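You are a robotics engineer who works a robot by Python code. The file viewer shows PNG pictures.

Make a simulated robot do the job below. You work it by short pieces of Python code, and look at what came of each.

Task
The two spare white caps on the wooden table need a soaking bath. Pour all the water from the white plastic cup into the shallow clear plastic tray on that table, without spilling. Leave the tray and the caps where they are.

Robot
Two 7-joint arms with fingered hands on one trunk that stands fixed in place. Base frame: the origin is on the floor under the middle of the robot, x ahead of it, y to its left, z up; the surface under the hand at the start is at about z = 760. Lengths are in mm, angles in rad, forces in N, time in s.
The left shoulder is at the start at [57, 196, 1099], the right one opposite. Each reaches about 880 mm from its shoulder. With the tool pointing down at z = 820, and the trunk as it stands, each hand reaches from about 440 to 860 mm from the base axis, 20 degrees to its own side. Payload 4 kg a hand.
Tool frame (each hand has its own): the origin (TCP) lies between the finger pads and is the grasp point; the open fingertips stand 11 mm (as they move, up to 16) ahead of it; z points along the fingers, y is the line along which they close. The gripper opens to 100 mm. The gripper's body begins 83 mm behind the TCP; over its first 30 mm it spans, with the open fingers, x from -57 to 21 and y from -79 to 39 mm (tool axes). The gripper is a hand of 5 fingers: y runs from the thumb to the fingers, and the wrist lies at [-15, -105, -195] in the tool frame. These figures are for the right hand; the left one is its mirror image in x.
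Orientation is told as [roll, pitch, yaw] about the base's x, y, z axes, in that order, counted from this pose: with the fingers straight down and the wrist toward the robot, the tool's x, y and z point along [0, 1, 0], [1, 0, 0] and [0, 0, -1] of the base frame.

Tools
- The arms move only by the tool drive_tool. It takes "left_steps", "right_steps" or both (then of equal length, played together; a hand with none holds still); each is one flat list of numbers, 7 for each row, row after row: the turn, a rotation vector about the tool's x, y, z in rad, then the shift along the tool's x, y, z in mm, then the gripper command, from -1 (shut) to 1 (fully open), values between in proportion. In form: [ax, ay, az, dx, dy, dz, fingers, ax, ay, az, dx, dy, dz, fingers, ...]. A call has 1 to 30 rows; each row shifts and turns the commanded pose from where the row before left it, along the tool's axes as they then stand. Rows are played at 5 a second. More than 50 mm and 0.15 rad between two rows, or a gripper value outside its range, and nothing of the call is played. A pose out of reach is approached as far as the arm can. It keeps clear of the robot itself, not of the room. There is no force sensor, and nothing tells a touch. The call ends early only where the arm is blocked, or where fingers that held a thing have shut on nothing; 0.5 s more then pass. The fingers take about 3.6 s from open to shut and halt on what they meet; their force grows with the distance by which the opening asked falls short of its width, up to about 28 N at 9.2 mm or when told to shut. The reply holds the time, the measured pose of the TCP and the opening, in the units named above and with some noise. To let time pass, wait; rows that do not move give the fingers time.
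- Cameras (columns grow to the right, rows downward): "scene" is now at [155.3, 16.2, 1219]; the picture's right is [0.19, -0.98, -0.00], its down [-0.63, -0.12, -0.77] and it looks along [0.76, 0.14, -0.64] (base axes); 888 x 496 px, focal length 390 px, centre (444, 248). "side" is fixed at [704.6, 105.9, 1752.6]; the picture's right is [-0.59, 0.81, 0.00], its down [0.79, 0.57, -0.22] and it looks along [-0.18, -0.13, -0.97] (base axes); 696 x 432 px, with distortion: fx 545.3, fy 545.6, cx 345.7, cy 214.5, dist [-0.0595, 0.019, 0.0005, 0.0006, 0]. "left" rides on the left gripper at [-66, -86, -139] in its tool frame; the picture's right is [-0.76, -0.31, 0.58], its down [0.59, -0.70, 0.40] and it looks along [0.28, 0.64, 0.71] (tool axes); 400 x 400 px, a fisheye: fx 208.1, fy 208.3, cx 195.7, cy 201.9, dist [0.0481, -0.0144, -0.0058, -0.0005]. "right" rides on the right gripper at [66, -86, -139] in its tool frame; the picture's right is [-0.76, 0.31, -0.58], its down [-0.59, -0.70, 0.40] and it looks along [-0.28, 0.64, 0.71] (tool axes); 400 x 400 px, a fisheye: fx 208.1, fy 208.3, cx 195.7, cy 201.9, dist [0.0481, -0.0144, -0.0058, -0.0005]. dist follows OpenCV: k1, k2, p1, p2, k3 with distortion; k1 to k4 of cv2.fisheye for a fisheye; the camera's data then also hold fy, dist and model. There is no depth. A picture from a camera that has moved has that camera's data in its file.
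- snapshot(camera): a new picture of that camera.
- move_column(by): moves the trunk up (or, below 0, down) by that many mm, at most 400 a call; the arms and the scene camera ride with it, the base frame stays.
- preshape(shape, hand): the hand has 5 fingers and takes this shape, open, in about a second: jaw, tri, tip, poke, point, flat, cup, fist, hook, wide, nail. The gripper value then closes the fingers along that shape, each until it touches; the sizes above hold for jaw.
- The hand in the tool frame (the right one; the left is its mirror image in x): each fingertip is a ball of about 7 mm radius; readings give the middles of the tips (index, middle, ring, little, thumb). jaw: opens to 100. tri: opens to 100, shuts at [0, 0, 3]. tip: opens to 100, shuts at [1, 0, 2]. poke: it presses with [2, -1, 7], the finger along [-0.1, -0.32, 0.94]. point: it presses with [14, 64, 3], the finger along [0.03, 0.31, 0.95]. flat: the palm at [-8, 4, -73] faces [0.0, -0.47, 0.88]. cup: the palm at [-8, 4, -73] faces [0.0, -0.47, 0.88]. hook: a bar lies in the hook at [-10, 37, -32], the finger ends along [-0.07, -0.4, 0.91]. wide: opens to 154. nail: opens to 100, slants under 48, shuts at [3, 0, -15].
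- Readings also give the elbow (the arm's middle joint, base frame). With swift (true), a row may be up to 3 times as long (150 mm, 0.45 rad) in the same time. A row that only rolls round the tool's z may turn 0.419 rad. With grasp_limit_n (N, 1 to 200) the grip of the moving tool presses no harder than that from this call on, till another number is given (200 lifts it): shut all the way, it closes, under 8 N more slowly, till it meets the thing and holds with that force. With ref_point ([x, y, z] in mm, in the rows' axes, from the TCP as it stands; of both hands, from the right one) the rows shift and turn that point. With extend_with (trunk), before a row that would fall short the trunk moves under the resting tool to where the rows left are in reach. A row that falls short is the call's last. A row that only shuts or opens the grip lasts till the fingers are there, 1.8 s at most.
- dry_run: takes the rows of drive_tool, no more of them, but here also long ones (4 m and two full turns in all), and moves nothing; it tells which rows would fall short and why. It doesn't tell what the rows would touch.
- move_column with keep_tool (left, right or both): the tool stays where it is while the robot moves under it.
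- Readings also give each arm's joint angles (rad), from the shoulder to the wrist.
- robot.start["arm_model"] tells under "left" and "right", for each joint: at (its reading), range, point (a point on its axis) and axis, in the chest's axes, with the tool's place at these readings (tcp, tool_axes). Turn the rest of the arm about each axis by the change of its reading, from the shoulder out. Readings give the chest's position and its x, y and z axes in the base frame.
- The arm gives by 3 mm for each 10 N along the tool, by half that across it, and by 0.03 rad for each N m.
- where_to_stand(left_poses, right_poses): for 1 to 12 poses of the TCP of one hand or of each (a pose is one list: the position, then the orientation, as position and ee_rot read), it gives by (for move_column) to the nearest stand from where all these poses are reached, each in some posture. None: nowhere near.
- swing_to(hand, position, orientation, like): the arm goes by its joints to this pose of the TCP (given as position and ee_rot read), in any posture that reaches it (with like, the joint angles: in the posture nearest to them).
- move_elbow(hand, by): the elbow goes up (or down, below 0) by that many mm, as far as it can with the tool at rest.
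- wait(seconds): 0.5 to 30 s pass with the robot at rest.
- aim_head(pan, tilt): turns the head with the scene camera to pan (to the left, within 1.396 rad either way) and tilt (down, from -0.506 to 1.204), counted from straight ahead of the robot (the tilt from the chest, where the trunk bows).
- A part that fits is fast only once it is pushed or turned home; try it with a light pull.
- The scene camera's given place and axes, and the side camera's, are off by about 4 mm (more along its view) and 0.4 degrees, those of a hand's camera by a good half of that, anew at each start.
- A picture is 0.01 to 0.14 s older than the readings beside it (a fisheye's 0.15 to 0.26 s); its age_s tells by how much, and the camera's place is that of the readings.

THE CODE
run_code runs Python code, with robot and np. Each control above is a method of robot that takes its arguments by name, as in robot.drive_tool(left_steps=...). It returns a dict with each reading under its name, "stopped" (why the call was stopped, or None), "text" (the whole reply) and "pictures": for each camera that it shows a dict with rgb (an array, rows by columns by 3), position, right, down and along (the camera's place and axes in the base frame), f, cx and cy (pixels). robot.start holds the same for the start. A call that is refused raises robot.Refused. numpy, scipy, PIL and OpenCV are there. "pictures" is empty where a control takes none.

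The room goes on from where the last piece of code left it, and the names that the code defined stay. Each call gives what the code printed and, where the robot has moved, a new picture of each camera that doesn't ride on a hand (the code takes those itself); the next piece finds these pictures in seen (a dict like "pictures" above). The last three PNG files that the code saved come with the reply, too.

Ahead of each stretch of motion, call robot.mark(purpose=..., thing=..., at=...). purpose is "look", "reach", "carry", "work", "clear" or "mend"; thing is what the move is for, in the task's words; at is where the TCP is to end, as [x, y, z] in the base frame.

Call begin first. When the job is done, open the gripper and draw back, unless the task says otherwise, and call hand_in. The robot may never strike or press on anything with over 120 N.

Request:
begin()

```text
The code runs in /workdir/runs/start0.
clock: 0.0
left_position: [495.7, 206.4, 1137.0]
left_ee_rot: [0.001, 0.002, -0.001]
left_finger_gap: 99.7
left_shape: jaw
left_fingertips: [[-6.0, 54.9, 0.5], [10.4, 56.3, 4.0], [27.6, 57.8, 0.5], [42.5, 52.5, -21.1], [0.4, -57.5, 3.0]]
left_joint angles: [1.649, 0.822, -0.724, 2.005, 1.255, -2.011, 0.915]
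left_elbow: [307.9, 434.2, 1111.4]
right_position: [565.5, -212.4, 1158.1]
right_ee_rot: [0.0, 0.0, 0.0]
right_finger_gap: 99.9
right_shape: jaw
right_fingertips: [[6.1, 54.8, 0.1], [-11.4, 56.7, 4.1], [-27.5, 57.2, 0.1], [-42.8, 53.0, -21.3], [0.4, -57.9, 3.3]]
right_joint angles: [1.653, 0.665, -0.677, 1.714, 1.059, -2.011, 0.691]
right_elbow: [338.2, -395.6, 1110.4]
trunk travel left (down, up): [-298.0, 448.0]
chest position: [38.1, 0.7, 1102.4]
chest axes: [[0.9923, -0.0002, -0.1236], [0.0002, 1.0, 0.0], [0.1236, 0.0, 0.9923]]
head pan, tilt: [0.188, 0.691]
at 0 s; pictures: scene, side
```

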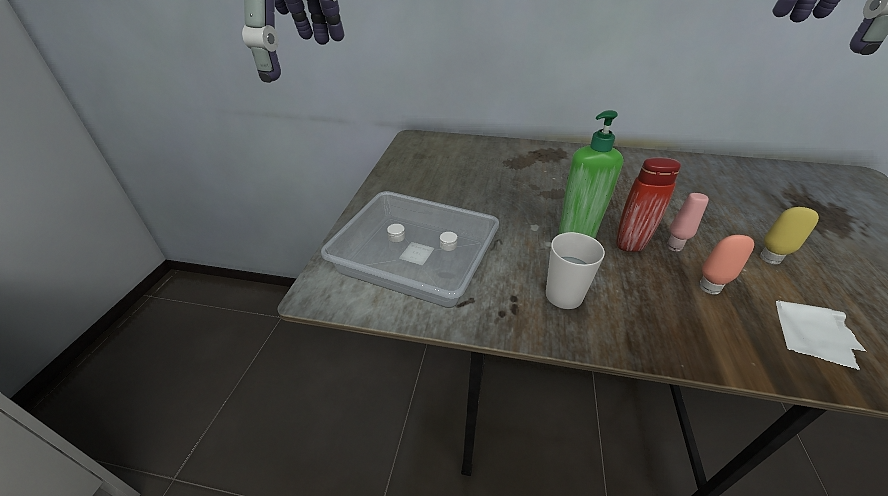

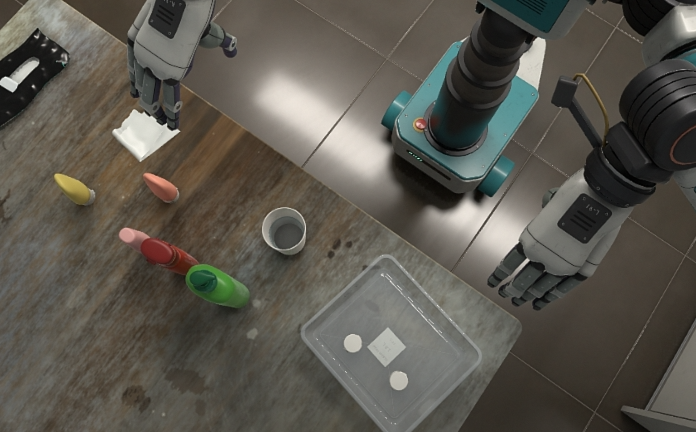

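```python
import numpy as np, cv2
from PIL import Image
S=robot.start
print(S.keys())
for k,v in S['pictures'].items():
    print(k,{a:(b if a!='rgb' else b.shape) for a,b in v.items()})
print(S['arm_model'])
def crop(p,box,s,name):
    im=Image.fromarray(p['rgb']).crop(box); im=im.resize((im.width*s,im.height*s),Image.BICUBIC); im.save(name)
P=S['pictures']
crop(P['scene'],(520,210,640,320),8,'a.png')
crop(P['side'],(240,185,330,275),10,'b.png')
crop(P['scene'],(300,170,520,320),5,'c.png')
```

```text
dict_keys(['stopped', 'text', 'clock', 'left_position', 'left_ee_rot', 'left_finger_gap', 'left_shape', 'left_fingertips', 'left_joint angles', 'left_elbow', 'right_position', 'right_ee_rot', 'right_finger_gap', 'right_shape', 'right_fingertips', 'right_joint angles', 'right_elbow', 'trunk travel left (down, up)', 'chest position', 'chest axes', 'head pan, tilt', 'pictures', 'arm_model'])
scene {'position': array([ 155.3,   16.2, 1219. ]), 'right': array([ 1.877e-01, -9.822e-01, -1.000e-04]), 'down': array([-0.6265, -0.1196, -0.7702]), 'along': array([ 0.7565,  0.1446, -0.6378]), 'f': 389.7, 'cx': 444.0, 'cy': 248.0, 'age_s': 0.044, 'rgb': (496, 888, 3)}
right {'position': array([ 481.5, -145.4, 1295.9]), 'right': array([ 0.3066, -0.7561,  0.5782]), 'down': array([-0.7037, -0.5891, -0.3972]), 'along': array([ 0.6409, -0.2852, -0.7126]), 'f': 208.1, 'cx': 195.7, 'cy': 201.9, 'fy': 208.3, 'dist': array([ 0.0481, -0.0144, -0.0058, -0.0005]), 'model': 'fisheye', 'age_s': 0.217, 'rgb': (400, 400, 3)}
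left {'position': array([ 409.9,  140.6, 1275.6]), 'right': array([-0.3075, -0.7566, -0.5771]), 'down': array([-0.7032,  0.5893, -0.3978]), 'along': array([ 0.6411,  0.2834, -0.7132]), 'f': 208.1, 'cx': 195.7, 'cy': 201.9, 'fy': 208.3, 'dist': array([ 0.0481, -0.0144, -0.0058, -0.0005]), 'model': 'fisheye', 'age_s': 0.216, 'rgb': (400, 400, 3)}
side {'position': array([ 704.6,  105.9, 1752.6]), 'right': array([-0.5876,  0.8092,  0.    ]), 'down': array([ 0.7887,  0.5727, -0.2235]), 'along': array([-0.1809, -0.1313, -0.9747]), 'f': 545.3, 'cx': 345.7, 'cy': 214.5, 'fy': 545.6, 'dist': array([-0.0595,  0.019 ,  0.0005,  0.0006,  0.    ]), 'model': 'radial', 'age_s': 0.025, 'rgb': (432, 696, 3)}
{'left': {'at': [1.64899, 0.82275, -0.72396, 2.00469, 1.25542, -2.0101, 0.91438], 'range': [[-1.15192, 2.96706], [-0.40143, 2.56563], [-2.56563, 2.56563], [0.03491, 2.51327], [-2.86234, 2.86234], [-2.00713, 2.00713], [-3.00197, 3.00197]], 'point': [[19.5, 125.2, 0.3], [19.5, 196.2, 0.3], [89.3, 271.6, 5.8], [265.1, 434.0, 42.5], [299.5, 375.8, 123.9], [321.2, 221.4, 272.5], [359.5, 221.4, 233.0]], 'axis': [[0.0, -1.0, 0.0], [-0.0786, 0.0, 0.9969], [-0.6781, -0.733, -0.0535], [0.5995, -0.5096, -0.6172], [-0.1008, 0.717, -0.6898], [-0.5689, -0.6103, -0.5512], [-0.6958, 0.0, 0.7182]], 'slides': [False, False, False, False, False, False, False], 'tcp': [449.7, 206.4, 92.0], 'tool_axes': [[0.0001, 1.0, 0.0001], [0.9923, -0.0001, 0.1235], [0.1235, 0.0, -0.9923]]}, 'right': {'at': [1.65318, 0.66462, -0.67754, 1.71444, 1.05959, -2.0101, 0.69028], 'range': [[-1.15192, 2.96706], [-0.40143, 2.56563], [-2.56563, 2.56563], [0.03491, 2.51327], [-2.86234, 2.86234], [-2.00713, 2.00713], [-3.00197, 3.00197]], 'point': [[19.5, -125.2, 0.3], [19.5, -196.2, 0.3], [100.2, -259.7, 7.0], [298.4, -392.9, 47.2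], [344.3, -350.9, 132.9], [388.5, -226.6, 303.2], [426.7, -226.7, 263.7]], 'axis': [[0.0, -1.0, 0.0], [0.0828, 0.0, -0.9966], [0.7844, -0.6168, 0.0652], [-0.5308, -0.6133, 0.5849], [0.2052, 0.5766, 0.7909], [0.4574, -0.7709, 0.4433], [0.6959, -0.0001, -0.7182]], 'slides': [False, False, False, False, False, False, False], 'tcp': [516.9, -211.7, 122.8], 'tool_axes': [[-0.0001, 1.0, -0.0003], [0.9923, 0.0002, 0.1236], [0.1236, -0.0003, -0.9923]]}}
at 0 s; pictures: a.png, b.png, c.png
```

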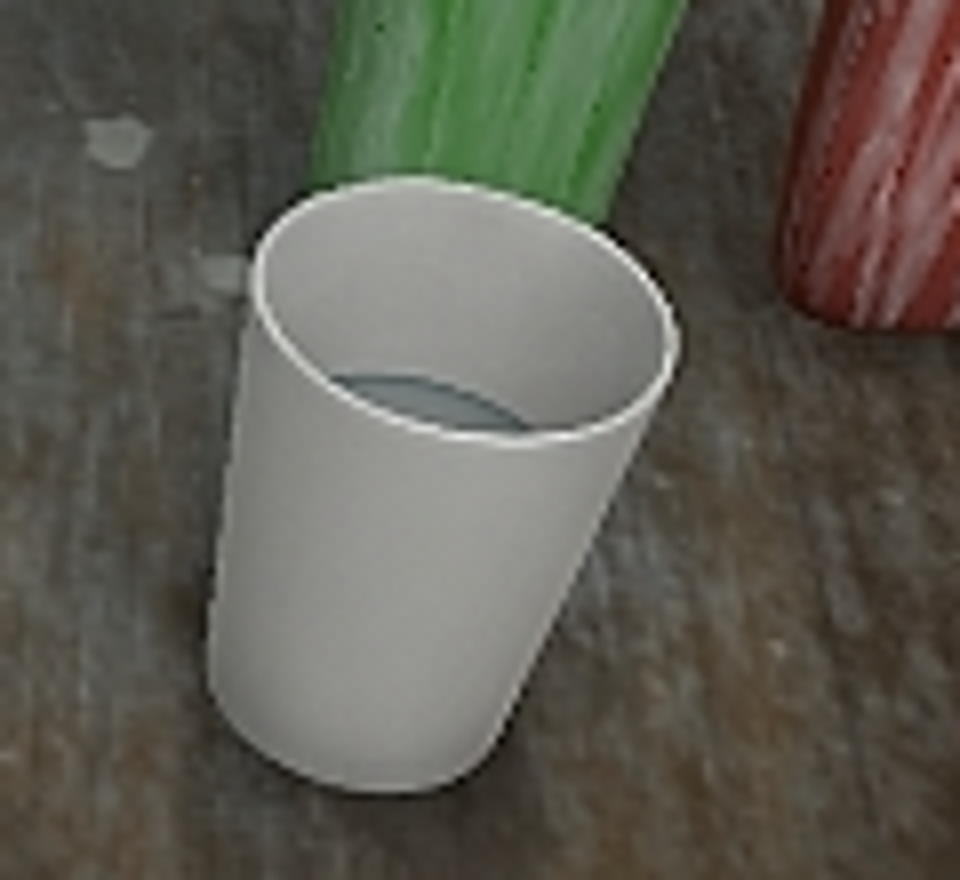

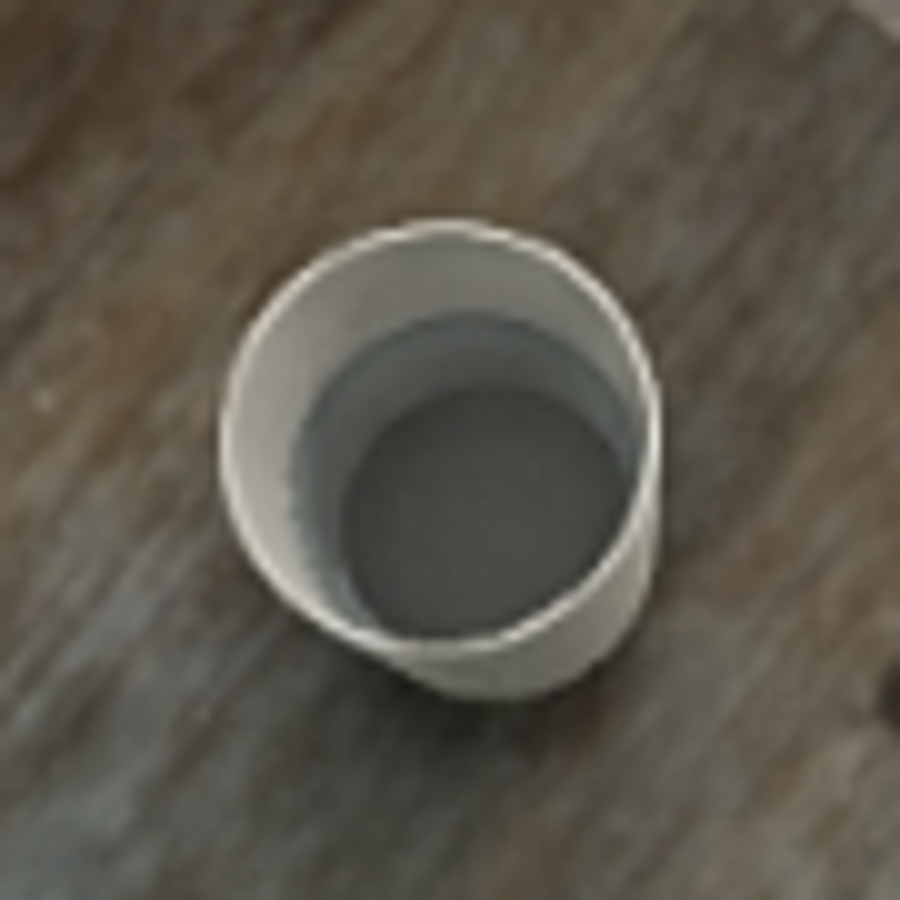

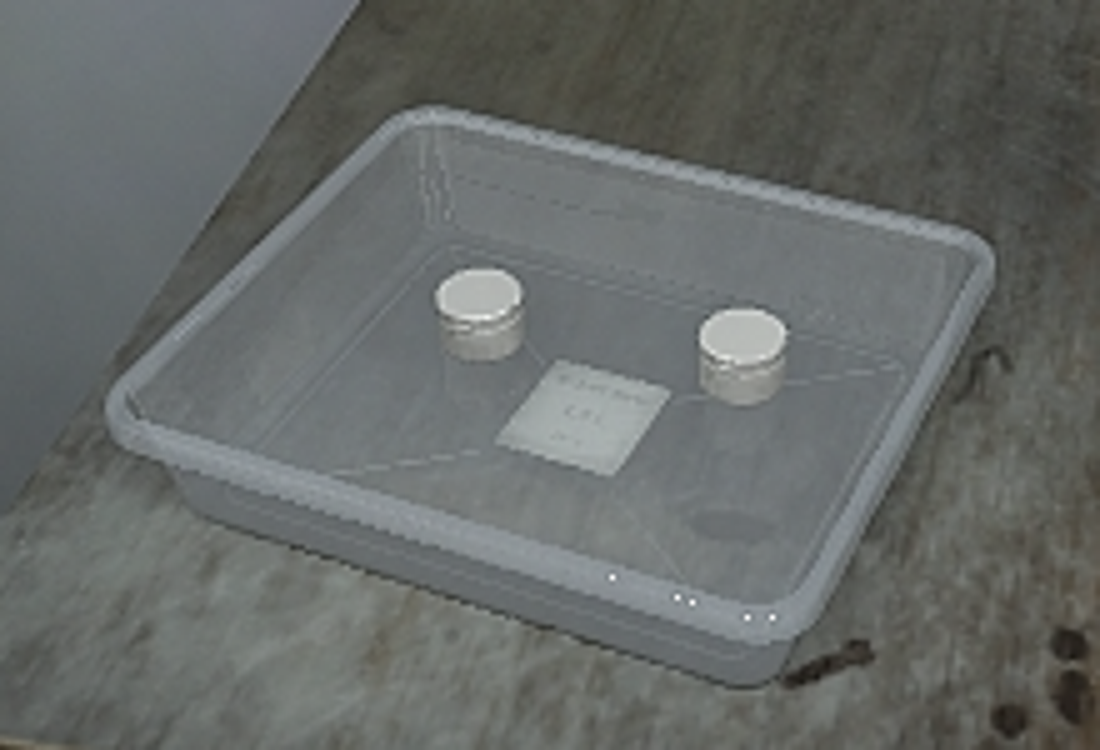

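```python
from scipy.optimize import least_squares
from scipy.spatial.transform import Rotation as Rot
def KD(p):
    return np.array([[p['f'],0,p['cx']],[0,p.get('fy',p['f']),p['cy']],[0,0,1.]]), p.get('dist',None)
def ray(p,uv):
    K,D=KD(p); uv=np.array(uv,float).reshape(-1,1,2)
    if p.get('model')=='fisheye': n=cv2.fisheye.undistortPoints(uv,K,np.array(D,float))
    else: n=cv2.undistortPoints(uv,K,None if D is None else np.array(D,float))
    n=n.reshape(-1,2)
    d=n[:,:1]*p['right']+n[:,1:]*p['down']+p['along']
    d/=np.linalg.norm(d,axis=1,keepdims=True)
    return d.squeeze()
def proj(p,X):
    X=np.atleast_2d(X)-p['position']
    c=np.stack([X@p['right'],X@p['down'],X@p['along']],1)
    K,D=KD(p)
    if p.get('model')=='fisheye':
        r=np.hypot(c[:,0],c[:,1]); th=np.arctan2(r,c[:,2]); td=th*(1+D[0]*th**2+D[1]*th**4+D[2]*th**6+D[3]*th**8)
        return np.stack([K[0,0]*td*c[:,0]/r+K[0,2],K[1,1]*td*c[:,1]/r+K[1,2]],1)
    u,_=cv2.projectPoints(c.reshape(-1,1,3),np.zeros(3),np.zeros(3),K,None if D is None else np.array(D,float))
    return u.reshape(-1,2)
def onz(p,uv,z):
    d=ray(p,uv); return p['position']+d*(z-p['position'][2])/d[2]
def tri(*obs):
    A=np.zeros((3,3));b=np.zeros(3);L=[]
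    for p,uv in obs:
        d=ray(p,uv);M=np.eye(3)-np.outer(d,d);A+=M;b+=M@p['position'];L.append((M,p['position']))
    X=np.linalg.solve(A,b)
    return X.round(1),[round(float(np.linalg.norm(M@(X-o))),1) for M,o in L]
sc,sd=P['scene'],P['side']
print('cap1',tri((sc,(395.6,228.4)),(sd,(399,380.5))))
print('cap2',tri((sc,(448.3,236.8)),(sd,(352.5,343))))
print('label',tri((sc,(416.3,253)),(sd,(386,347))))
print('table corner',tri((sc,(278,312)),(sd,(521,324))))
# rim fit
a=np.array([(253,285),(290,215),(400,180),(500,195),(600,240),(660,300),(677,350),(640,408),(540,441),(440,432),(340,390),(280,340)])/8+[520,210]-0.5
b=np.array([(225,450),(250,340),(330,255),(450,224),(560,260),(630,340),(655,440),(630,535),(560,610),(440,648),(340,625),(260,550)])/10+[240,185]-0.5
def res(x):
    r=[]
    for p,U in((sc,a),(sd,b)):
        for u in U: r.append(np.linalg.norm(onz(p,u,x[2])[:2]-x[:2])-x[3])
    return r
f=least_squares(res,[480,-90,860,38]);print('rim',f.x,np.round(f.fun,1))
for z in (755,760,765):
    print(z,[onz(sc,np.array(u)/8+[520,210]-.5,z).round(0) for u in [(210,690),(260,755),(330,787),(400,793),(460,775),(495,745)]])
    print(z,[onz(sd,np.array(u)/10+[240,185]-.5,z).round(0) for u in [(420,678),(500,700),(580,675),(640,600)]])
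for k in('left','right'): crop(P[k],(0,0,400,400),2,k+'.png')
crop(P['side'],(280,235,540,432),4,'c.png')
```

```text
cap1 (array([707.9, 216.9, 785.8]), [3.5, 3.5])
cap2 (array([703.3, 116.1, 784.2]), [3.1, 3.1])
label (array([674.1, 169.1, 761.6]), [2.6, 2.6])
table corner (array([499.4, 344.2, 760.2]), [1.7, 1.7])
rim [618.3623644  -88.2404713  860.14113552  36.44958774] [-2.7 -2.7 -0.2  0.3  1.6  2.8  3.9  3.   1.8  0.2 -1.9 -2.7 -2.7 -3.5
 -3.3 -2.3 -1.1  0.3  2.2  3.1  3.   2.   0.5 -1.7]
755 [array([617., -64., 755.]), array([601., -74., 755.]), array([595., -87., 755.]), array([ 596., -100.,  755.]), array([ 603., -112.,  755.]), array([ 612., -120.,  755.])]
755 [array([647., -82., 755.]), array([642., -68., 755.]), array([629., -59., 755.]), array([612., -58., 755.])]
760 [array([612., -63., 760.]), array([596., -73., 760.]), array([590., -86., 760.]), array([591., -99., 760.]), array([ 598., -111.,  760.]), array([ 608., -118.,  760.])]
760 [array([648., -82., 760.]), array([642., -67., 760.]), array([630., -58., 760.]), array([612., -57., 760.])]
765 [array([607., -62., 765.]), array([591., -72., 765.]), array([585., -85., 765.]), array([586., -98., 765.]), array([ 593., -109.,  765.]), array([ 603., -117.,  765.])]
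765 [array([648., -81., 765.]), array([642., -66., 765.]), array([630., -57., 765.]), array([613., -57., 765.])]
at 0 s; pictures: left.png, right.png, c.png
```

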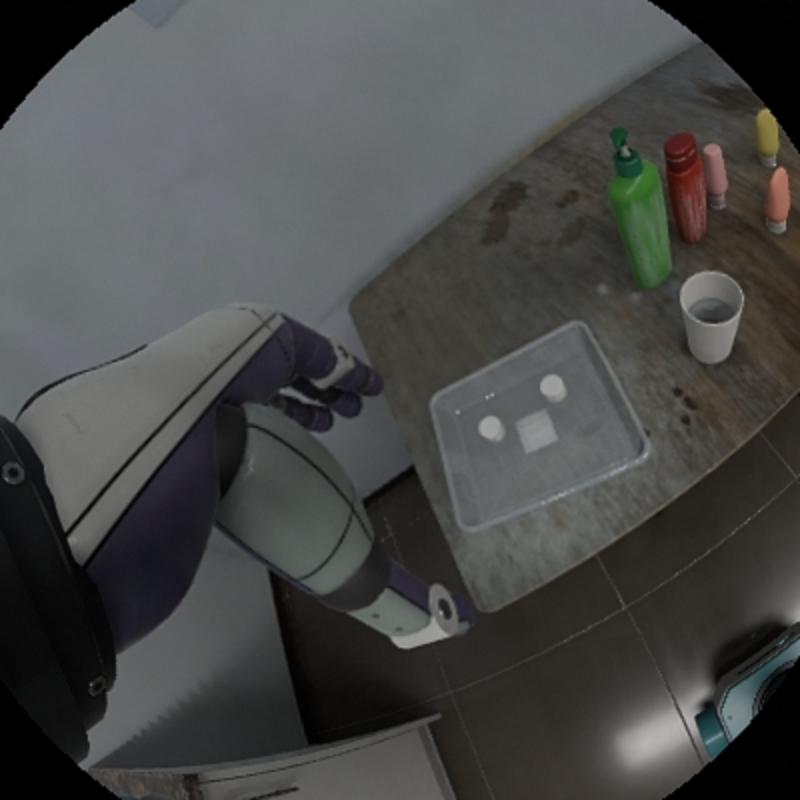

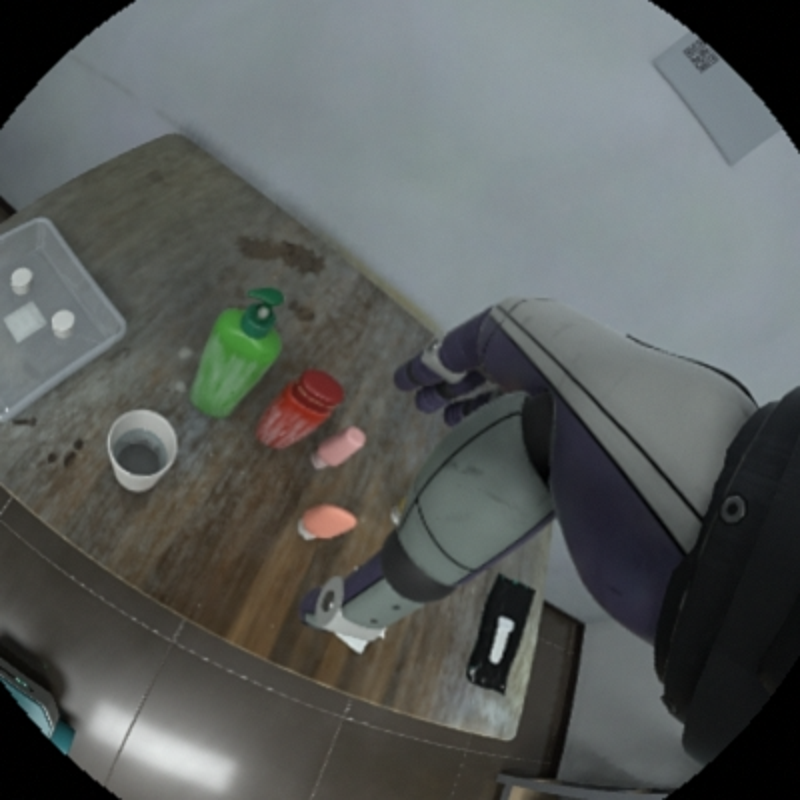

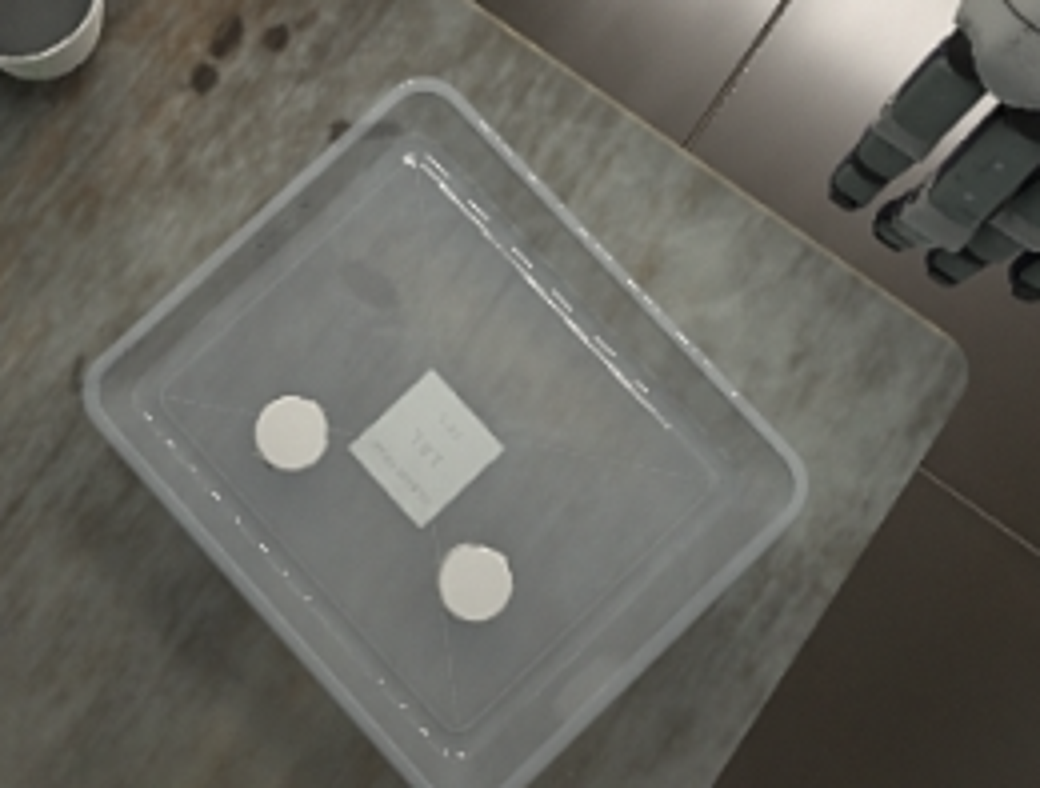

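```python
L,Rr=P['left'],P['right']
crop(L,(325,120,385,190),12,'a.png')
crop(Rr,(40,195,100,255),12,'b.png')
print('tray near right',tri((sc,(455,295.5)),(sd,(385,256)),(L,(323.5,227))))
print('tray far right',tri((sc,(496.5,218)),(sd,(302.5,332)),(L,(291,162)),(Rr,(61.5,163))))
print('tray near left',tri((sc,(323.5,254)),(sd,(480,356)),(L,(233,263.5))))
print('tray far left',tri((sc,(384.5,192.5)),(L,(216,200)),(Rr,(22,110))))
print('cap1',tri((sc,(395.6,228.4)),(sd,(399,380.5)),(L,(244.5,213)),(Rr,(10.5,138))))
print('cap2',tri((sc,(448.3,236.8)),(sd,(352.5,343)),(L,(276,192.5)),(Rr,(31.5,160))))
print('pump top',tri((sc,(607,114)),(sd,(201,279)),(L,(309.5,68)),(Rr,(133,148))))
print('red top',tri((sc,(661,164)),(sd,(155,250)),(L,(340,72)),(Rr,(161,192.5))))
print('pink top',tri((sc,(698,196)),(sd,(128,235)),(L,(356.5,74)),(Rr,(178,218))))
print('salmon top',tri((sc,(740,239)),(sd,(151,180)),(L,(391,86)),(Rr,(173,260))))
print('salmon base',tri((sc,(711,288)),(sd,(174,196)),(L,(388,113)),(Rr,(153,264))))
print('yellow top',tri((sc,(803,211)),(sd,(63,181)),(L,(383,57))))
print('green base',onz(sd,(235,297),760),onz(Rr,(106,198),760), onz(Rr,(107,208),760))
print('table edge',onz(sd,(300,168),760),onz(sd,(200,97),760),onz(sd,(450,272),760),onz(sc,(800,400),760))
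print('tissue',[onz(sc,u,762).round() for u in[(777,301),(845,312),(859,368),(786,348)]])
```

```text
tray near right (array([546.7,  75.7, 799.8]), [1.3, 2.2, 2.0])
tray far right (array([735.9,  35.8, 813.5]), [4.6, 4.5, 5.4, 4.0])
tray near left (array([594.7, 303.7, 804. ]), [2.3, 3.2, 1.1])
tray far left (array([787.4, 261.4, 809.3]), [3.9, 3.8, 0.1])
cap1 (array([707.8, 216.9, 786.6]), [3.7, 3.3, 1.0, 1.6])
cap2 (array([702.3, 116. , 785.6]), [3.1, 3.2, 2.2, 2.0])
pump top (array([ 753.6, -106.7, 1005.8]), [5.3, 5.1, 2.4, 3.3])
red top (array([ 767.4, -210.6,  930. ]), [4.3, 2.4, 2.5, 4.8])
pink top (array([ 779. , -289.7,  873.3]), [4.4, 5.8, 4.1, 2.6])
salmon top (array([ 681. , -326.4,  862.1]), [1.7, 7.9, 6.2, 2.2])
salmon base (array([ 679.4, -319. ,  763.4]), [8.4, 8.2, 3.8, 3.4])
yellow top (array([ 775.9, -449.2,  864.1]), [4.0, 5.8, 1.9])
green base [ 762.23683044 -100.10208875  760.        ] [ 766.62213497 -106.11213006  760.        ] [ 743.24489783 -125.33712238  760.        ]
table edge [ 498.01269215 -151.75454544  760.        ] [ 496.84937816 -401.51288037  760.        ] [495.55664939 189.74623712 760.        ] [ 489.70707397 -374.80813047  760.        ]
tissue [array([ 667., -421.,  762.]), array([ 662., -513.,  762.]), array([ 554., -474.,  762.]), array([ 571., -393.,  762.])]
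at 0 s; pictures: a.png, b.png
```

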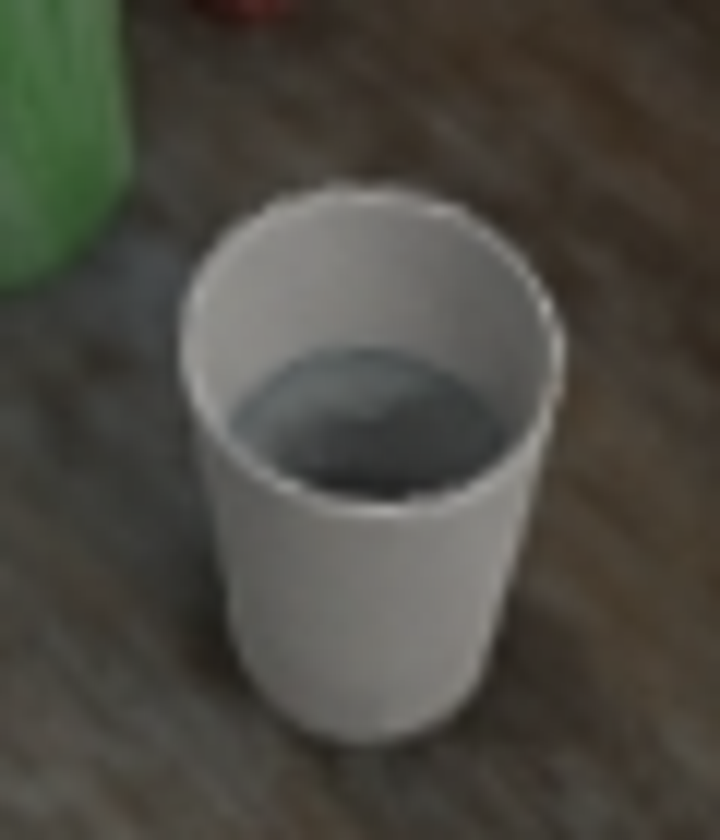

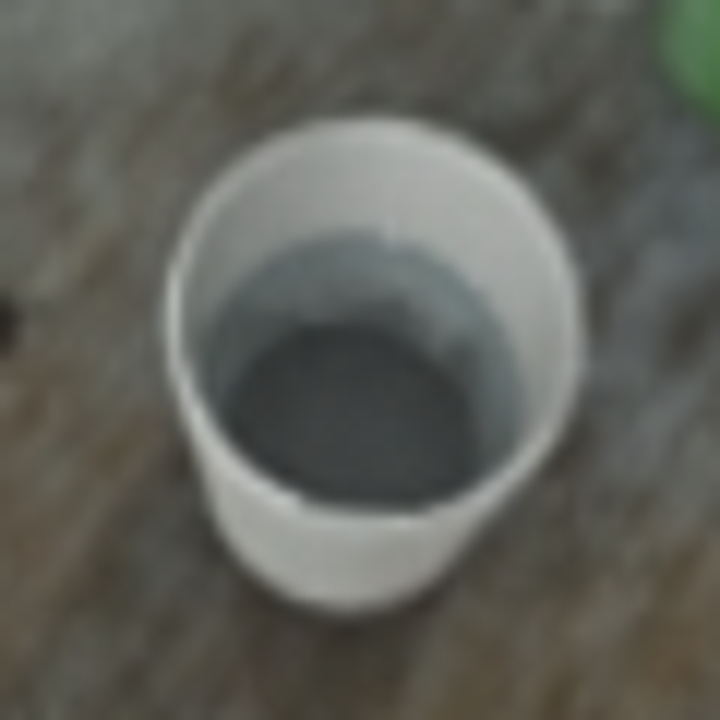

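```python
c=np.array([(188,350),(210,270),(280,208),(360,192),(450,208),(525,275),(556,350),(535,430),(470,488),(380,508),(285,485),(215,425)])/12+[325,120]-.5
d=np.array([(173,320),(195,220),(270,145),(380,122),(480,155),(555,235),(578,335),(550,430),(470,497),(380,516),(290,500),(205,420)])/12+[40,195]-.5
obs=((sc,a),(sd,b),(L,c),(Rr,d))
def res(x):
    return [np.linalg.norm(onz(p,u,x[2])[:2]-x[:2])-x[3] for p,U in obs for u in U]
f=least_squares(res,[618,-90,860,38]);print('rim',f.x)
for p,U in obs:
    g=least_squares(lambda x:[np.linalg.norm(onz(p,u,f.x[2])[:2]-x[:2])-x[2] for u in U],[618,-90,36]);print(g.x.round(1))
# water level
w=np.array([(335,378),(400,374),(470,390),(535,428)])/8+[520,210]-.5
for z in (800,805,810,815,820):
    print(z,[round(np.linalg.norm(onz(sc,u,z)[:2]-[617.5,-91]),1) for u in w], 28+(z-760)*.08)

AM=S['arm_model']
R0=np.array([[0,1,0],[1,0,0],[0,0,-1.]]).T
def R_of(rpy): return Rot.from_euler('xyz',rpy).as_matrix()@R0
def rpy_of(R): return Rot.from_matrix(R@R0.T).as_euler('xyz')
def fk(side,q,cp,ca,pts=False):
    m=AM[side];Rm=np.eye(3);t=np.zeros(3);J=[]
    for i in range(7):
        ax=np.array(m['axis'][i]);ax/=np.linalg.norm(ax);pt=np.array(m['point'][i])
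        J.append(Rm@pt+t)
        Ri=Rot.from_rotvec(ax*(q[i]-m['at'][i])).as_matrix()
        t=t+Rm@(pt-Ri@pt);Rm=Rm@Ri
    C=np.array(ca).T
    p=C@(Rm@np.array(m['tcp'])+t)+cp;R=C@Rm@np.array(m['tool_axes']).T
    if pts: return p,R,[C@j+cp for j in J]
    return p,R
for s in('left','right'):
    print(fk(s,S[s+'_joint angles'],np.array(S['chest position']),S['chest axes'],True))
```

```text
rim [618.03913379 -86.97710396 862.05285389  36.18089467]
[615.4 -90.8  36.4]
[618.9 -84.5  35.9]
[618.  -89.4  36. ]
[619.5 -83.2  35.9]
800 [np.float64(49.6), np.float64(52.8), np.float64(53.3), np.float64(50.6)] 31.2
805 [np.float64(43.8), np.float64(46.5), np.float64(47.1), np.float64(44.8)] 31.6
810 [np.float64(38.3), np.float64(40.3), np.float64(40.8), np.float64(39.3)] 32.0
815 [np.float64(32.9), np.float64(34.2), np.float64(34.6), np.float64(33.9)] 32.4
820 [np.float64(27.9), np.float64(28.0), np.float64(28.4), np.float64(28.9)] 32.8
(array([ 495.67518322,  206.81736305, 1138.06331799]), array([[ 6.82765551e-05,  9.99923897e-01, -2.08168440e-04],
       [ 9.99999908e-01, -5.50536618e-05,  4.03384635e-04],
       [ 5.14976793e-04, -2.08192682e-04, -9.99923782e-01]]), [array([  57.51197,  125.8961 , 1100.28749]), array([  57.52617,  196.8961 , 1100.28749]), array([ 127.54008188,  272.22959527, 1097.11600356]), array([ 306.67709943,  434.46013997, 1111.79998499]), array([ 350.79490514,  376.19894663, 1188.31852565]), array([ 390.49502582,  221.73398788, 1333.07393008]), array([ 423.61313026,  221.75318331, 1289.14059635])])
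(array([ 566.15592472, -211.58712052, 1160.37210209]), array([[ 2.11313050e-03,  9.99934079e-01, -4.70618599e-04],
       [ 9.99997836e-01, -2.04785500e-03,  8.26701860e-05],
       [ 1.21066139e-04, -4.70777678e-04, -9.99936178e-01]]), [array([  57.46189, -124.5039 , 1100.28749]), array([  57.44769, -195.5039 , 1100.28749]), array([ 138.31699925, -259.05080235, 1096.94781114]), array([ 339.87765277, -392.37679339, 1112.3171352 ]), array([ 396.06297458, -350.47258666, 1191.70300264]), array([ 461.10033628, -226.32532799, 1355.2966261 ]), array([ 494.10309905, -226.48279608, 1311.3637144 ])])
at 0 s; pictures: none, as the robot has not moved
```

```python
from scipy.spatial.transform import Slerp
CUP=np.array([618.,-87.]); ZG=830.; ZR=862.; RR=37.
def Rside(yaw):
    z=np.array([np.cos(yaw),np.sin(yaw),0]);x=np.array([0,0,1.]);return np.stack([x,np.cross(z,x),z],1)
def rows_from(p,R,poses):
    out=[]
    for p2,R2,g in poses:
        out+=list(Rot.from_matrix(R.T@R2).as_rotvec())+list(R.T@(p2-p))+[g];p,R=p2,R2
    return [float(v) for v in out]
def chk(rows):
    r=np.array(rows).reshape(-1,7);return len(r),np.linalg.norm(r[:,:3],axis=1).max().round(3),np.linalg.norm(r[:,3:6],axis=1).max().round(1)
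ss=lambda t:(lambda u:u*u*(3-2*u))(np.clip(t,0,1))
YAW=np.radians(50); Rg=Rside(YAW); pg=np.array([*CUP,ZG])+2*Rg[:,2]
ppre=pg-75*Rg[:,2]
p0=np.array(S['right_position']);Rs=R_of(S['right_ee_rot'])
def bez(Ps,t):
    Ps=[np.array(p,float) for p in Ps]
    while len(Ps)>1: Ps=[(1-t)*a+t*b for a,b in zip(Ps[:-1],Ps[1:])]
    return Ps[0]
sl=Slerp([0,1],Rot.from_matrix([Rs,Rg]))
N=26
reach=[(bez([p0,p0+[-10,-5,-130],ppre-70*Rg[:,2]+[0,0,15],ppre],ss(i/N)),sl(float(ss(i/(N-4)))).as_matrix(),1.) for i in range(1,N+1)]
rows=rows_from(p0,Rs,reach);print(chk(rows))
print(robot.dry_run(right_steps=rows)['text'])
# pour geometry
nl=np.array([0,-0.799,0.602])  # pour direction in tool frame
cup_t=Rg.T@(np.array([*CUP,ZG])-pg)
lip_t=cup_t+np.array([ZR-ZG,0,0])+RR*nl
ax_t=np.cross([1,0,0],nl)
def pourpose(tilt,lip,yaw):
    R=Rside(yaw)@Rot.from_rotvec(ax_t*np.radians(tilt)).as_matrix()
    return np.array(lip)-R@lip_t,R
YP=np.radians(55)
key=[(ppre,Rg,1),(pg,Rg,1),(pg+[0,0,80],Rg,1)]+[(*pourpose(t,[655,160,z],YP),1) for t,z in[(20,915),(50,868),(70,845),(90,830),(120,828)]]
for k in key: print(k[0].round(),rpy_of(k[1]).round(2))
print(robot.dry_run(right_steps=rows_from(p0,Rs,reach[3::4]+key))['text'])
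cp,ca=np.array(S['chest position']),S['chest axes']
rng=np.array(AM['right']['range'])
def ik(p,R,q0):
    def r(q):
        a,B=fk('right',q,cp,ca);return np.r_[a-p,300*Rot.from_matrix(B.T@R).as_rotvec(),3*(q-q0)]
    return least_squares(r,np.clip(q0,rng[:,0]+1e-3,rng[:,1]-1e-3),bounds=(rng[:,0],rng[:,1])).x
q=np.array(S['right_joint angles'])
for i,(p,R,g) in enumerate(reach+key):
    q=ik(p,R,q);a_,B,J=fk('right',q,cp,ca,True)
    if i%3==0 or i>=N: print(i,p.round(),q.round(2),'elb',J[3].round(),'wr',J[5].round(),round(np.linalg.norm(a_-p),1))
```

```text
(26, np.float64(0.115), np.float64(23.5))
every row is in reach
right fingertips at the last pose, as now bent (base frame): [[613.0, -177.0, 837.0], [618.0, -176.0, 820.0], [615.0, -179.0, 803.0], [598.0, -192.0, 788.0], [529.0, -102.0, 831.0]]
[ 571. -143.  830.] [ 1.57  0.   -0.7 ]
[619. -85. 830.] [ 1.57  0.   -0.7 ]
[619. -85. 910.] [ 1.57  0.   -0.7 ]
[670. 118. 897.] [ 1.36 -0.28 -0.58]
[671. 115. 875.] [ 0.95 -0.66 -0.39]
[670. 120. 868.] [ 0.54 -0.85 -0.11]
[666. 130. 866.] [-0.   -0.93  0.32]
[660. 151. 875.] [-0.77 -0.76  0.9 ]
every row is in reach
right fingertips at the last pose, as now bent (base frame): [[683.0, 188.0, 911.0], [692.0, 175.0, 919.0], [693.0, 161.0, 929.0], [677.0, 147.0, 945.0], [636.0, 119.0, 834.0]]
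0 [ 565. -212. 1156.] [ 1.64  0.67 -0.67  1.73  1.06 -2.    0.7 ] elb [ 338. -395. 1108.] wr [ 460. -229. 1351.] 0.0
3 [ 563. -213. 1133.] [ 1.51  0.73 -0.59  1.83  1.07 -1.92  0.81] elb [ 324. -413. 1077.] wr [ 448. -248. 1319.] 0.0
6 [ 559. -213. 1085.] [ 1.23  0.84 -0.44  2.01  1.06 -1.7   1.  ] elb [ 283. -442. 1017.] wr [ 425. -277. 1249.] 0.0
9 [ 553. -209. 1020.] [ 0.76  0.9  -0.2   2.19  0.95 -1.36  1.2 ] elb [ 211. -460.  942.] wr [ 395. -300. 1146.] 0.0
12 [ 548. -200.  951.] [ 0.29  0.73 -0.01  2.27  0.72 -1.01  1.31] elb [ 130. -425.  854.] wr [ 367. -303. 1028.] 0.0
15 [ 547. -186.  892.] [ 0.06  0.47  0.02  2.2   0.58 -0.67  1.31] elb [  68. -353.  794.] wr [ 352. -285.  922.] 0.0
18 [ 554. -169.  853.] [-0.01  0.3  -0.01  2.07  0.55 -0.39  1.29] elb [  44. -298.  772.] wr [ 350. -257.  850.] 0.0
21 [ 563. -153.  835.] [ 0.    0.23 -0.05  1.98  0.54 -0.28  1.27] elb [  46. -272.  765.] wr [ 358. -234.  820.] 0.0
24 [ 570. -144.  830.] [ 0.02  0.21 -0.07  1.95  0.52 -0.27  1.26] elb [  53. -264.  763.] wr [ 365. -225.  815.] 0.0
26 [ 571. -143.  830.] [ 0.02  0.2  -0.07  1.95  0.52 -0.27  1.26] elb [  54. -263.  763.] wr [ 365. -225.  815.] 0.0
27 [619. -85. 830.] [ 0.17  0.04 -0.11  1.81  0.41 -0.29  1.22] elb [ 102. -204.  759.] wr [ 413. -167.  815.] 0.0
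28 [619. -85. 910.] [ 0.23 -0.04 -0.06  1.99  0.32 -0.55  1.27] elb [ 124. -181.  763.] wr [ 413. -167.  895.] 0.0
29 [670. 118. 897.] [ 0.42 -0.36 -0.25  1.57 -0.1  -0.38  1.06] elb [180. -68. 805.] wr [473.  16. 895.] 0.0
30 [671. 115. 875.] [ 0.46 -0.25 -0.36  1.56 -0.29 -0.4   0.87] elb [ 192. -101.  798.] wr [473.  16. 891.] 0.0
31 [670. 120. 868.] [ 0.49 -0.2  -0.45  1.56 -0.43 -0.44  0.73] elb [ 201. -114.  798.] wr [469.  28. 894.] 0.0
32 [666. 130. 866.] [ 0.53 -0.17 -0.56  1.55 -0.57 -0.5   0.59] elb [ 212. -122.  801.] wr [463.  48. 899.] 0.0
33 [660. 151. 875.] [ 0.62 -0.14 -0.73  1.53 -0.7  -0.63  0.32] elb [ 237. -128.  814.] wr [450.  87. 911.] 0.0
at 0 s; pictures: scene, side
```

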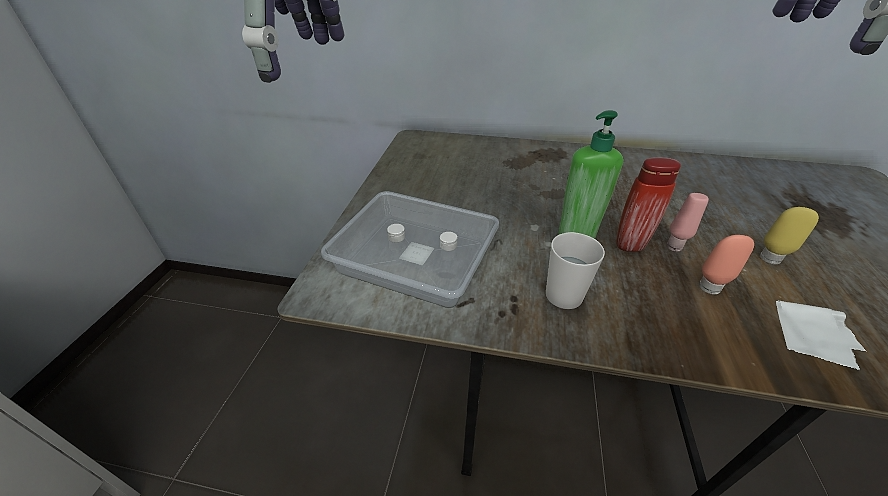

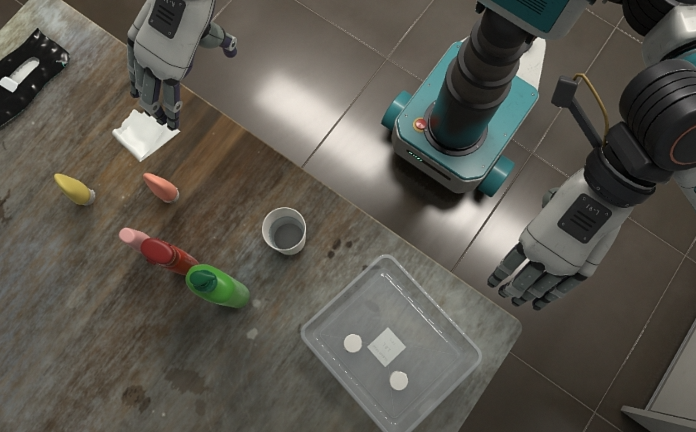

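```python
robot.mark(purpose='reach',thing='white plastic cup',at=[float(v) for v in pg])
r=robot.drive_tool(right_steps=rows);print(r['text'])
cmd=(ppre,Rg)
h=robot.snapshot(camera='right')['pictures']['right']
s1=robot.snapshot(camera='scene')['pictures']['scene'];s2=robot.snapshot(camera='side')['pictures']['side']
def circ(c,r,z): t=np.linspace(0,2*np.pi,24,endpoint=False);return np.stack([c[0]+r*np.cos(t),c[1]+r*np.sin(t),0*t+z],1)
def overlay(p,box,s,name,sets):
    im=np.array(Image.fromarray(p['rgb']).crop(box).resize(((box[2]-box[0])*s,(box[3]-box[1])*s),Image.BICUBIC))
    for X,col in sets:
        for u in proj(p,X): cv2.circle(im,tuple(int(v) for v in (u+.5-box[:2])*s),2,col,-1)
    Image.fromarray(im).save(name)
def tips(r): return np.array(r['right_position'])+np.array(r['right_fingertips'])@R_of(r['right_ee_rot']).T
sets=[(circ(CUP,36.2,ZR),(255,0,0)),(circ(CUP,29,760),(255,255,0)),(tips(r),(0,255,0))]
overlay(h,(0,0,400,400),2,'a.png',sets);overlay(s1,(480,180,800,440),3,'b.png',sets);overlay(s2,(180,80,400,290),4,'c.png',sets)
```

```text
clock: 5.4
left_position: [495.5, 206.7, 1137.0]
left_ee_rot: [0.001, 0.004, -0.001]
left_finger_gap: 99.7
left_shape: jaw
left_fingertips: [[-6.0, 54.9, 0.5], [10.4, 56.3, 4.0], [27.6, 57.8, 0.5], [42.5, 52.5, -21.1], [0.4, -57.5, 3.0]]
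left_joint angles: [1.649, 0.824, -0.724, 2.005, 1.257, -2.011, 0.915]
left_elbow: [307.9, 434.2, 1111.4]
right_position: [571.5, -142.3, 830.9]
right_ee_rot: [1.57, 0.002, -0.7]
right_finger_gap: 99.9
right_shape: jaw
right_fingertips: [[6.1, 54.8, 0.1], [-11.4, 56.7, 4.1], [-27.5, 57.2, 0.1], [-42.8, 53.0, -21.3], [0.4, -57.9, 3.3]]
right_joint angles: [0.038, 0.321, -0.162, 1.958, 0.117, -0.243, 1.759]
right_elbow: [59.1, -300.2, 770.1]
right joints allow a turn about the tool's z of: [2.618, -5.585]
trunk travel left (down, up): [-298.0, 448.0]
chest position: [38.0, 0.8, 1102.4]
chest axes: [[0.9923, -0.0001, -0.1235], [0.0001, 1.0, 0.0], [0.1235, 0.0, 0.9923]]
head pan, tilt: [0.188, 0.691]
at 5 s; pictures: scene, side, a.png, b.png, c.png
```

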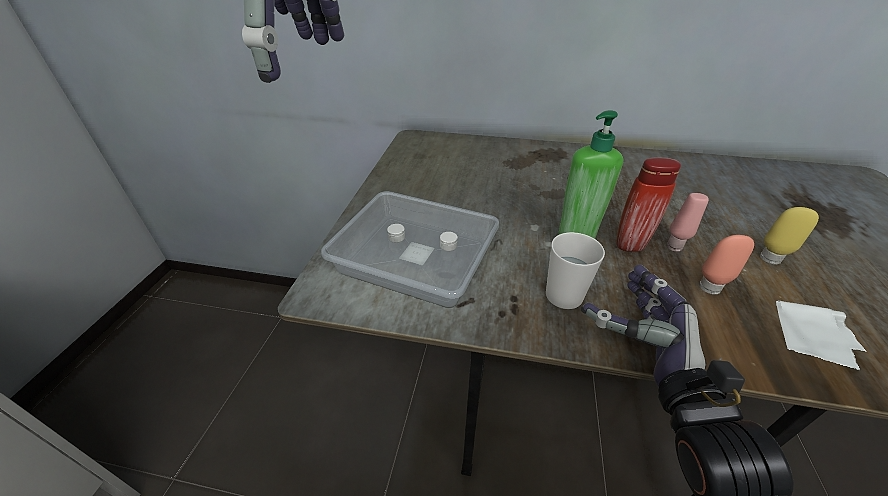

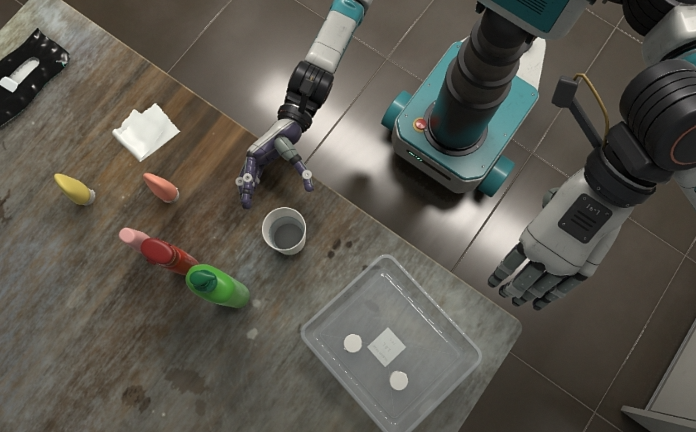

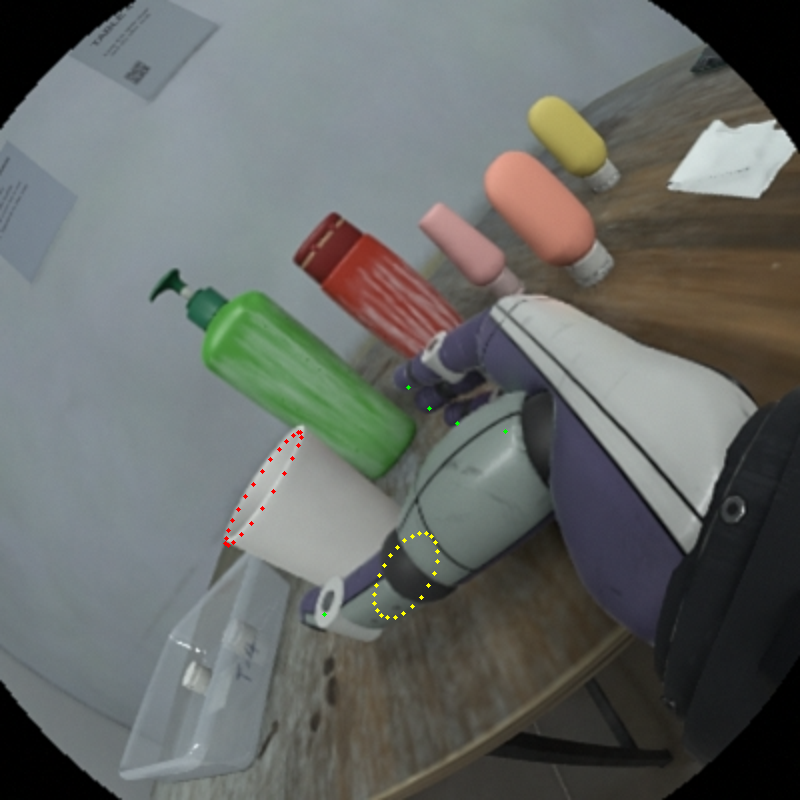

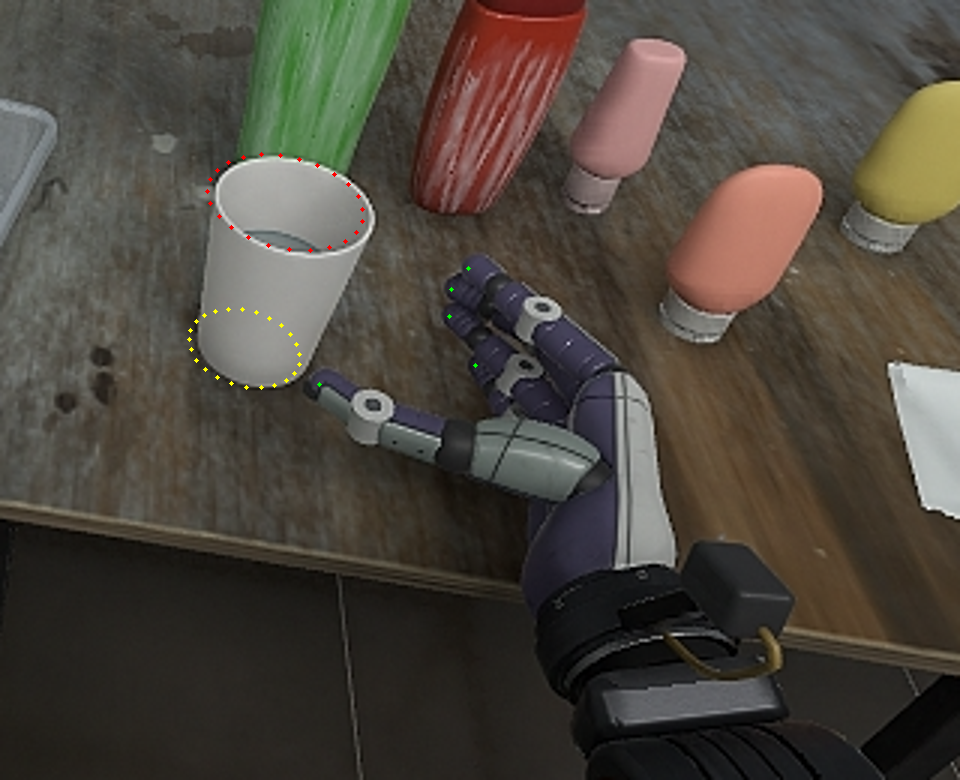

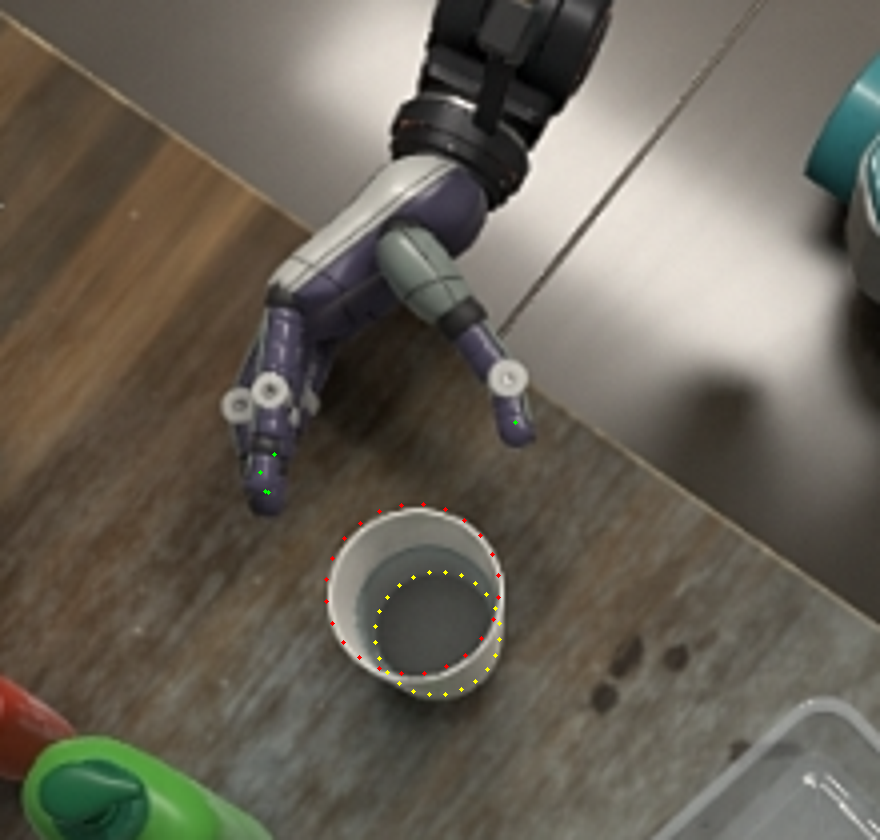

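```python
pg=np.array([*CUP,ZG])
robot.mark(purpose='reach',thing='white plastic cup',at=[float(v) for v in pg])
def show(r):
    print(r['stopped'],r['clock'])
    for k in r:
        if k.startswith('right'): print(k,r[k])
pm=np.array(r['right_position'])
poses=[(pm+(pg-pm)*ss(i/7),Rg,1.) for i in range(1,8)]+[(pg,Rg,-1.),(pg,Rg,-1.)]
r=robot.drive_tool(right_steps=rows_from(pm,Rg,poses),grasp_limit_n=14);print(r['text'])
def look():
    return [robot.snapshot(camera=k)['pictures'][k] for k in('right','scene','side')]
h,s1,s2=look()
sets=[(circ(CUP,36.2,ZR),(255,0,0)),(circ(CUP,29,760),(255,255,0)),(tips(r),(0,255,0))]
overlay(h,(0,0,400,400),2,'a.png',sets);overlay(s1,(480,180,720,400),4,'b.png',sets);overlay(s2,(220,130,380,290),5,'c.png',sets)
h_grasp=h
```

```text
clock: 9.4
left_position: [495.6, 206.6, 1137.0]
left_ee_rot: [0.001, 0.004, -0.001]
left_finger_gap: 99.7
left_shape: jaw
left_fingertips: [[-6.0, 54.9, 0.5], [10.4, 56.3, 4.0], [27.6, 57.8, 0.5], [42.5, 52.5, -21.1], [0.4, -57.5, 3.0]]
left_joint angles: [1.649, 0.824, -0.724, 2.005, 1.257, -2.011, 0.915]
left_elbow: [307.9, 434.2, 1111.4]
right_position: [619.3, -86.8, 830.1]
right_ee_rot: [1.57, 0.002, -0.7]
right_finger_gap: 61.4
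right_shape: jaw
right_fingertips: [[5.8, 38.8, 4.0], [-11.8, 35.5, 3.9], [-26.9, 35.2, 1.2], [-42.7, 34.2, -13.1], [0.0, -40.2, 2.5]]
right_joint angles: [0.187, 0.159, -0.222, 1.812, 0.047, -0.269, 1.695]
right_elbow: [104.6, -244.4, 760.7]
right joints allow a turn about the tool's z of: [2.793, -5.411]
trunk travel left (down, up): [-298.0, 448.0]
chest position: [38.0, 0.8, 1102.4]
chest axes: [[0.9923, -0.0001, -0.1236], [0.0001, 1.0, 0.0], [0.1236, 0.0, 0.9923]]
head pan, tilt: [0.188, 0.691]
at 9 s; pictures: scene, side, a.png, b.png, c.png
```

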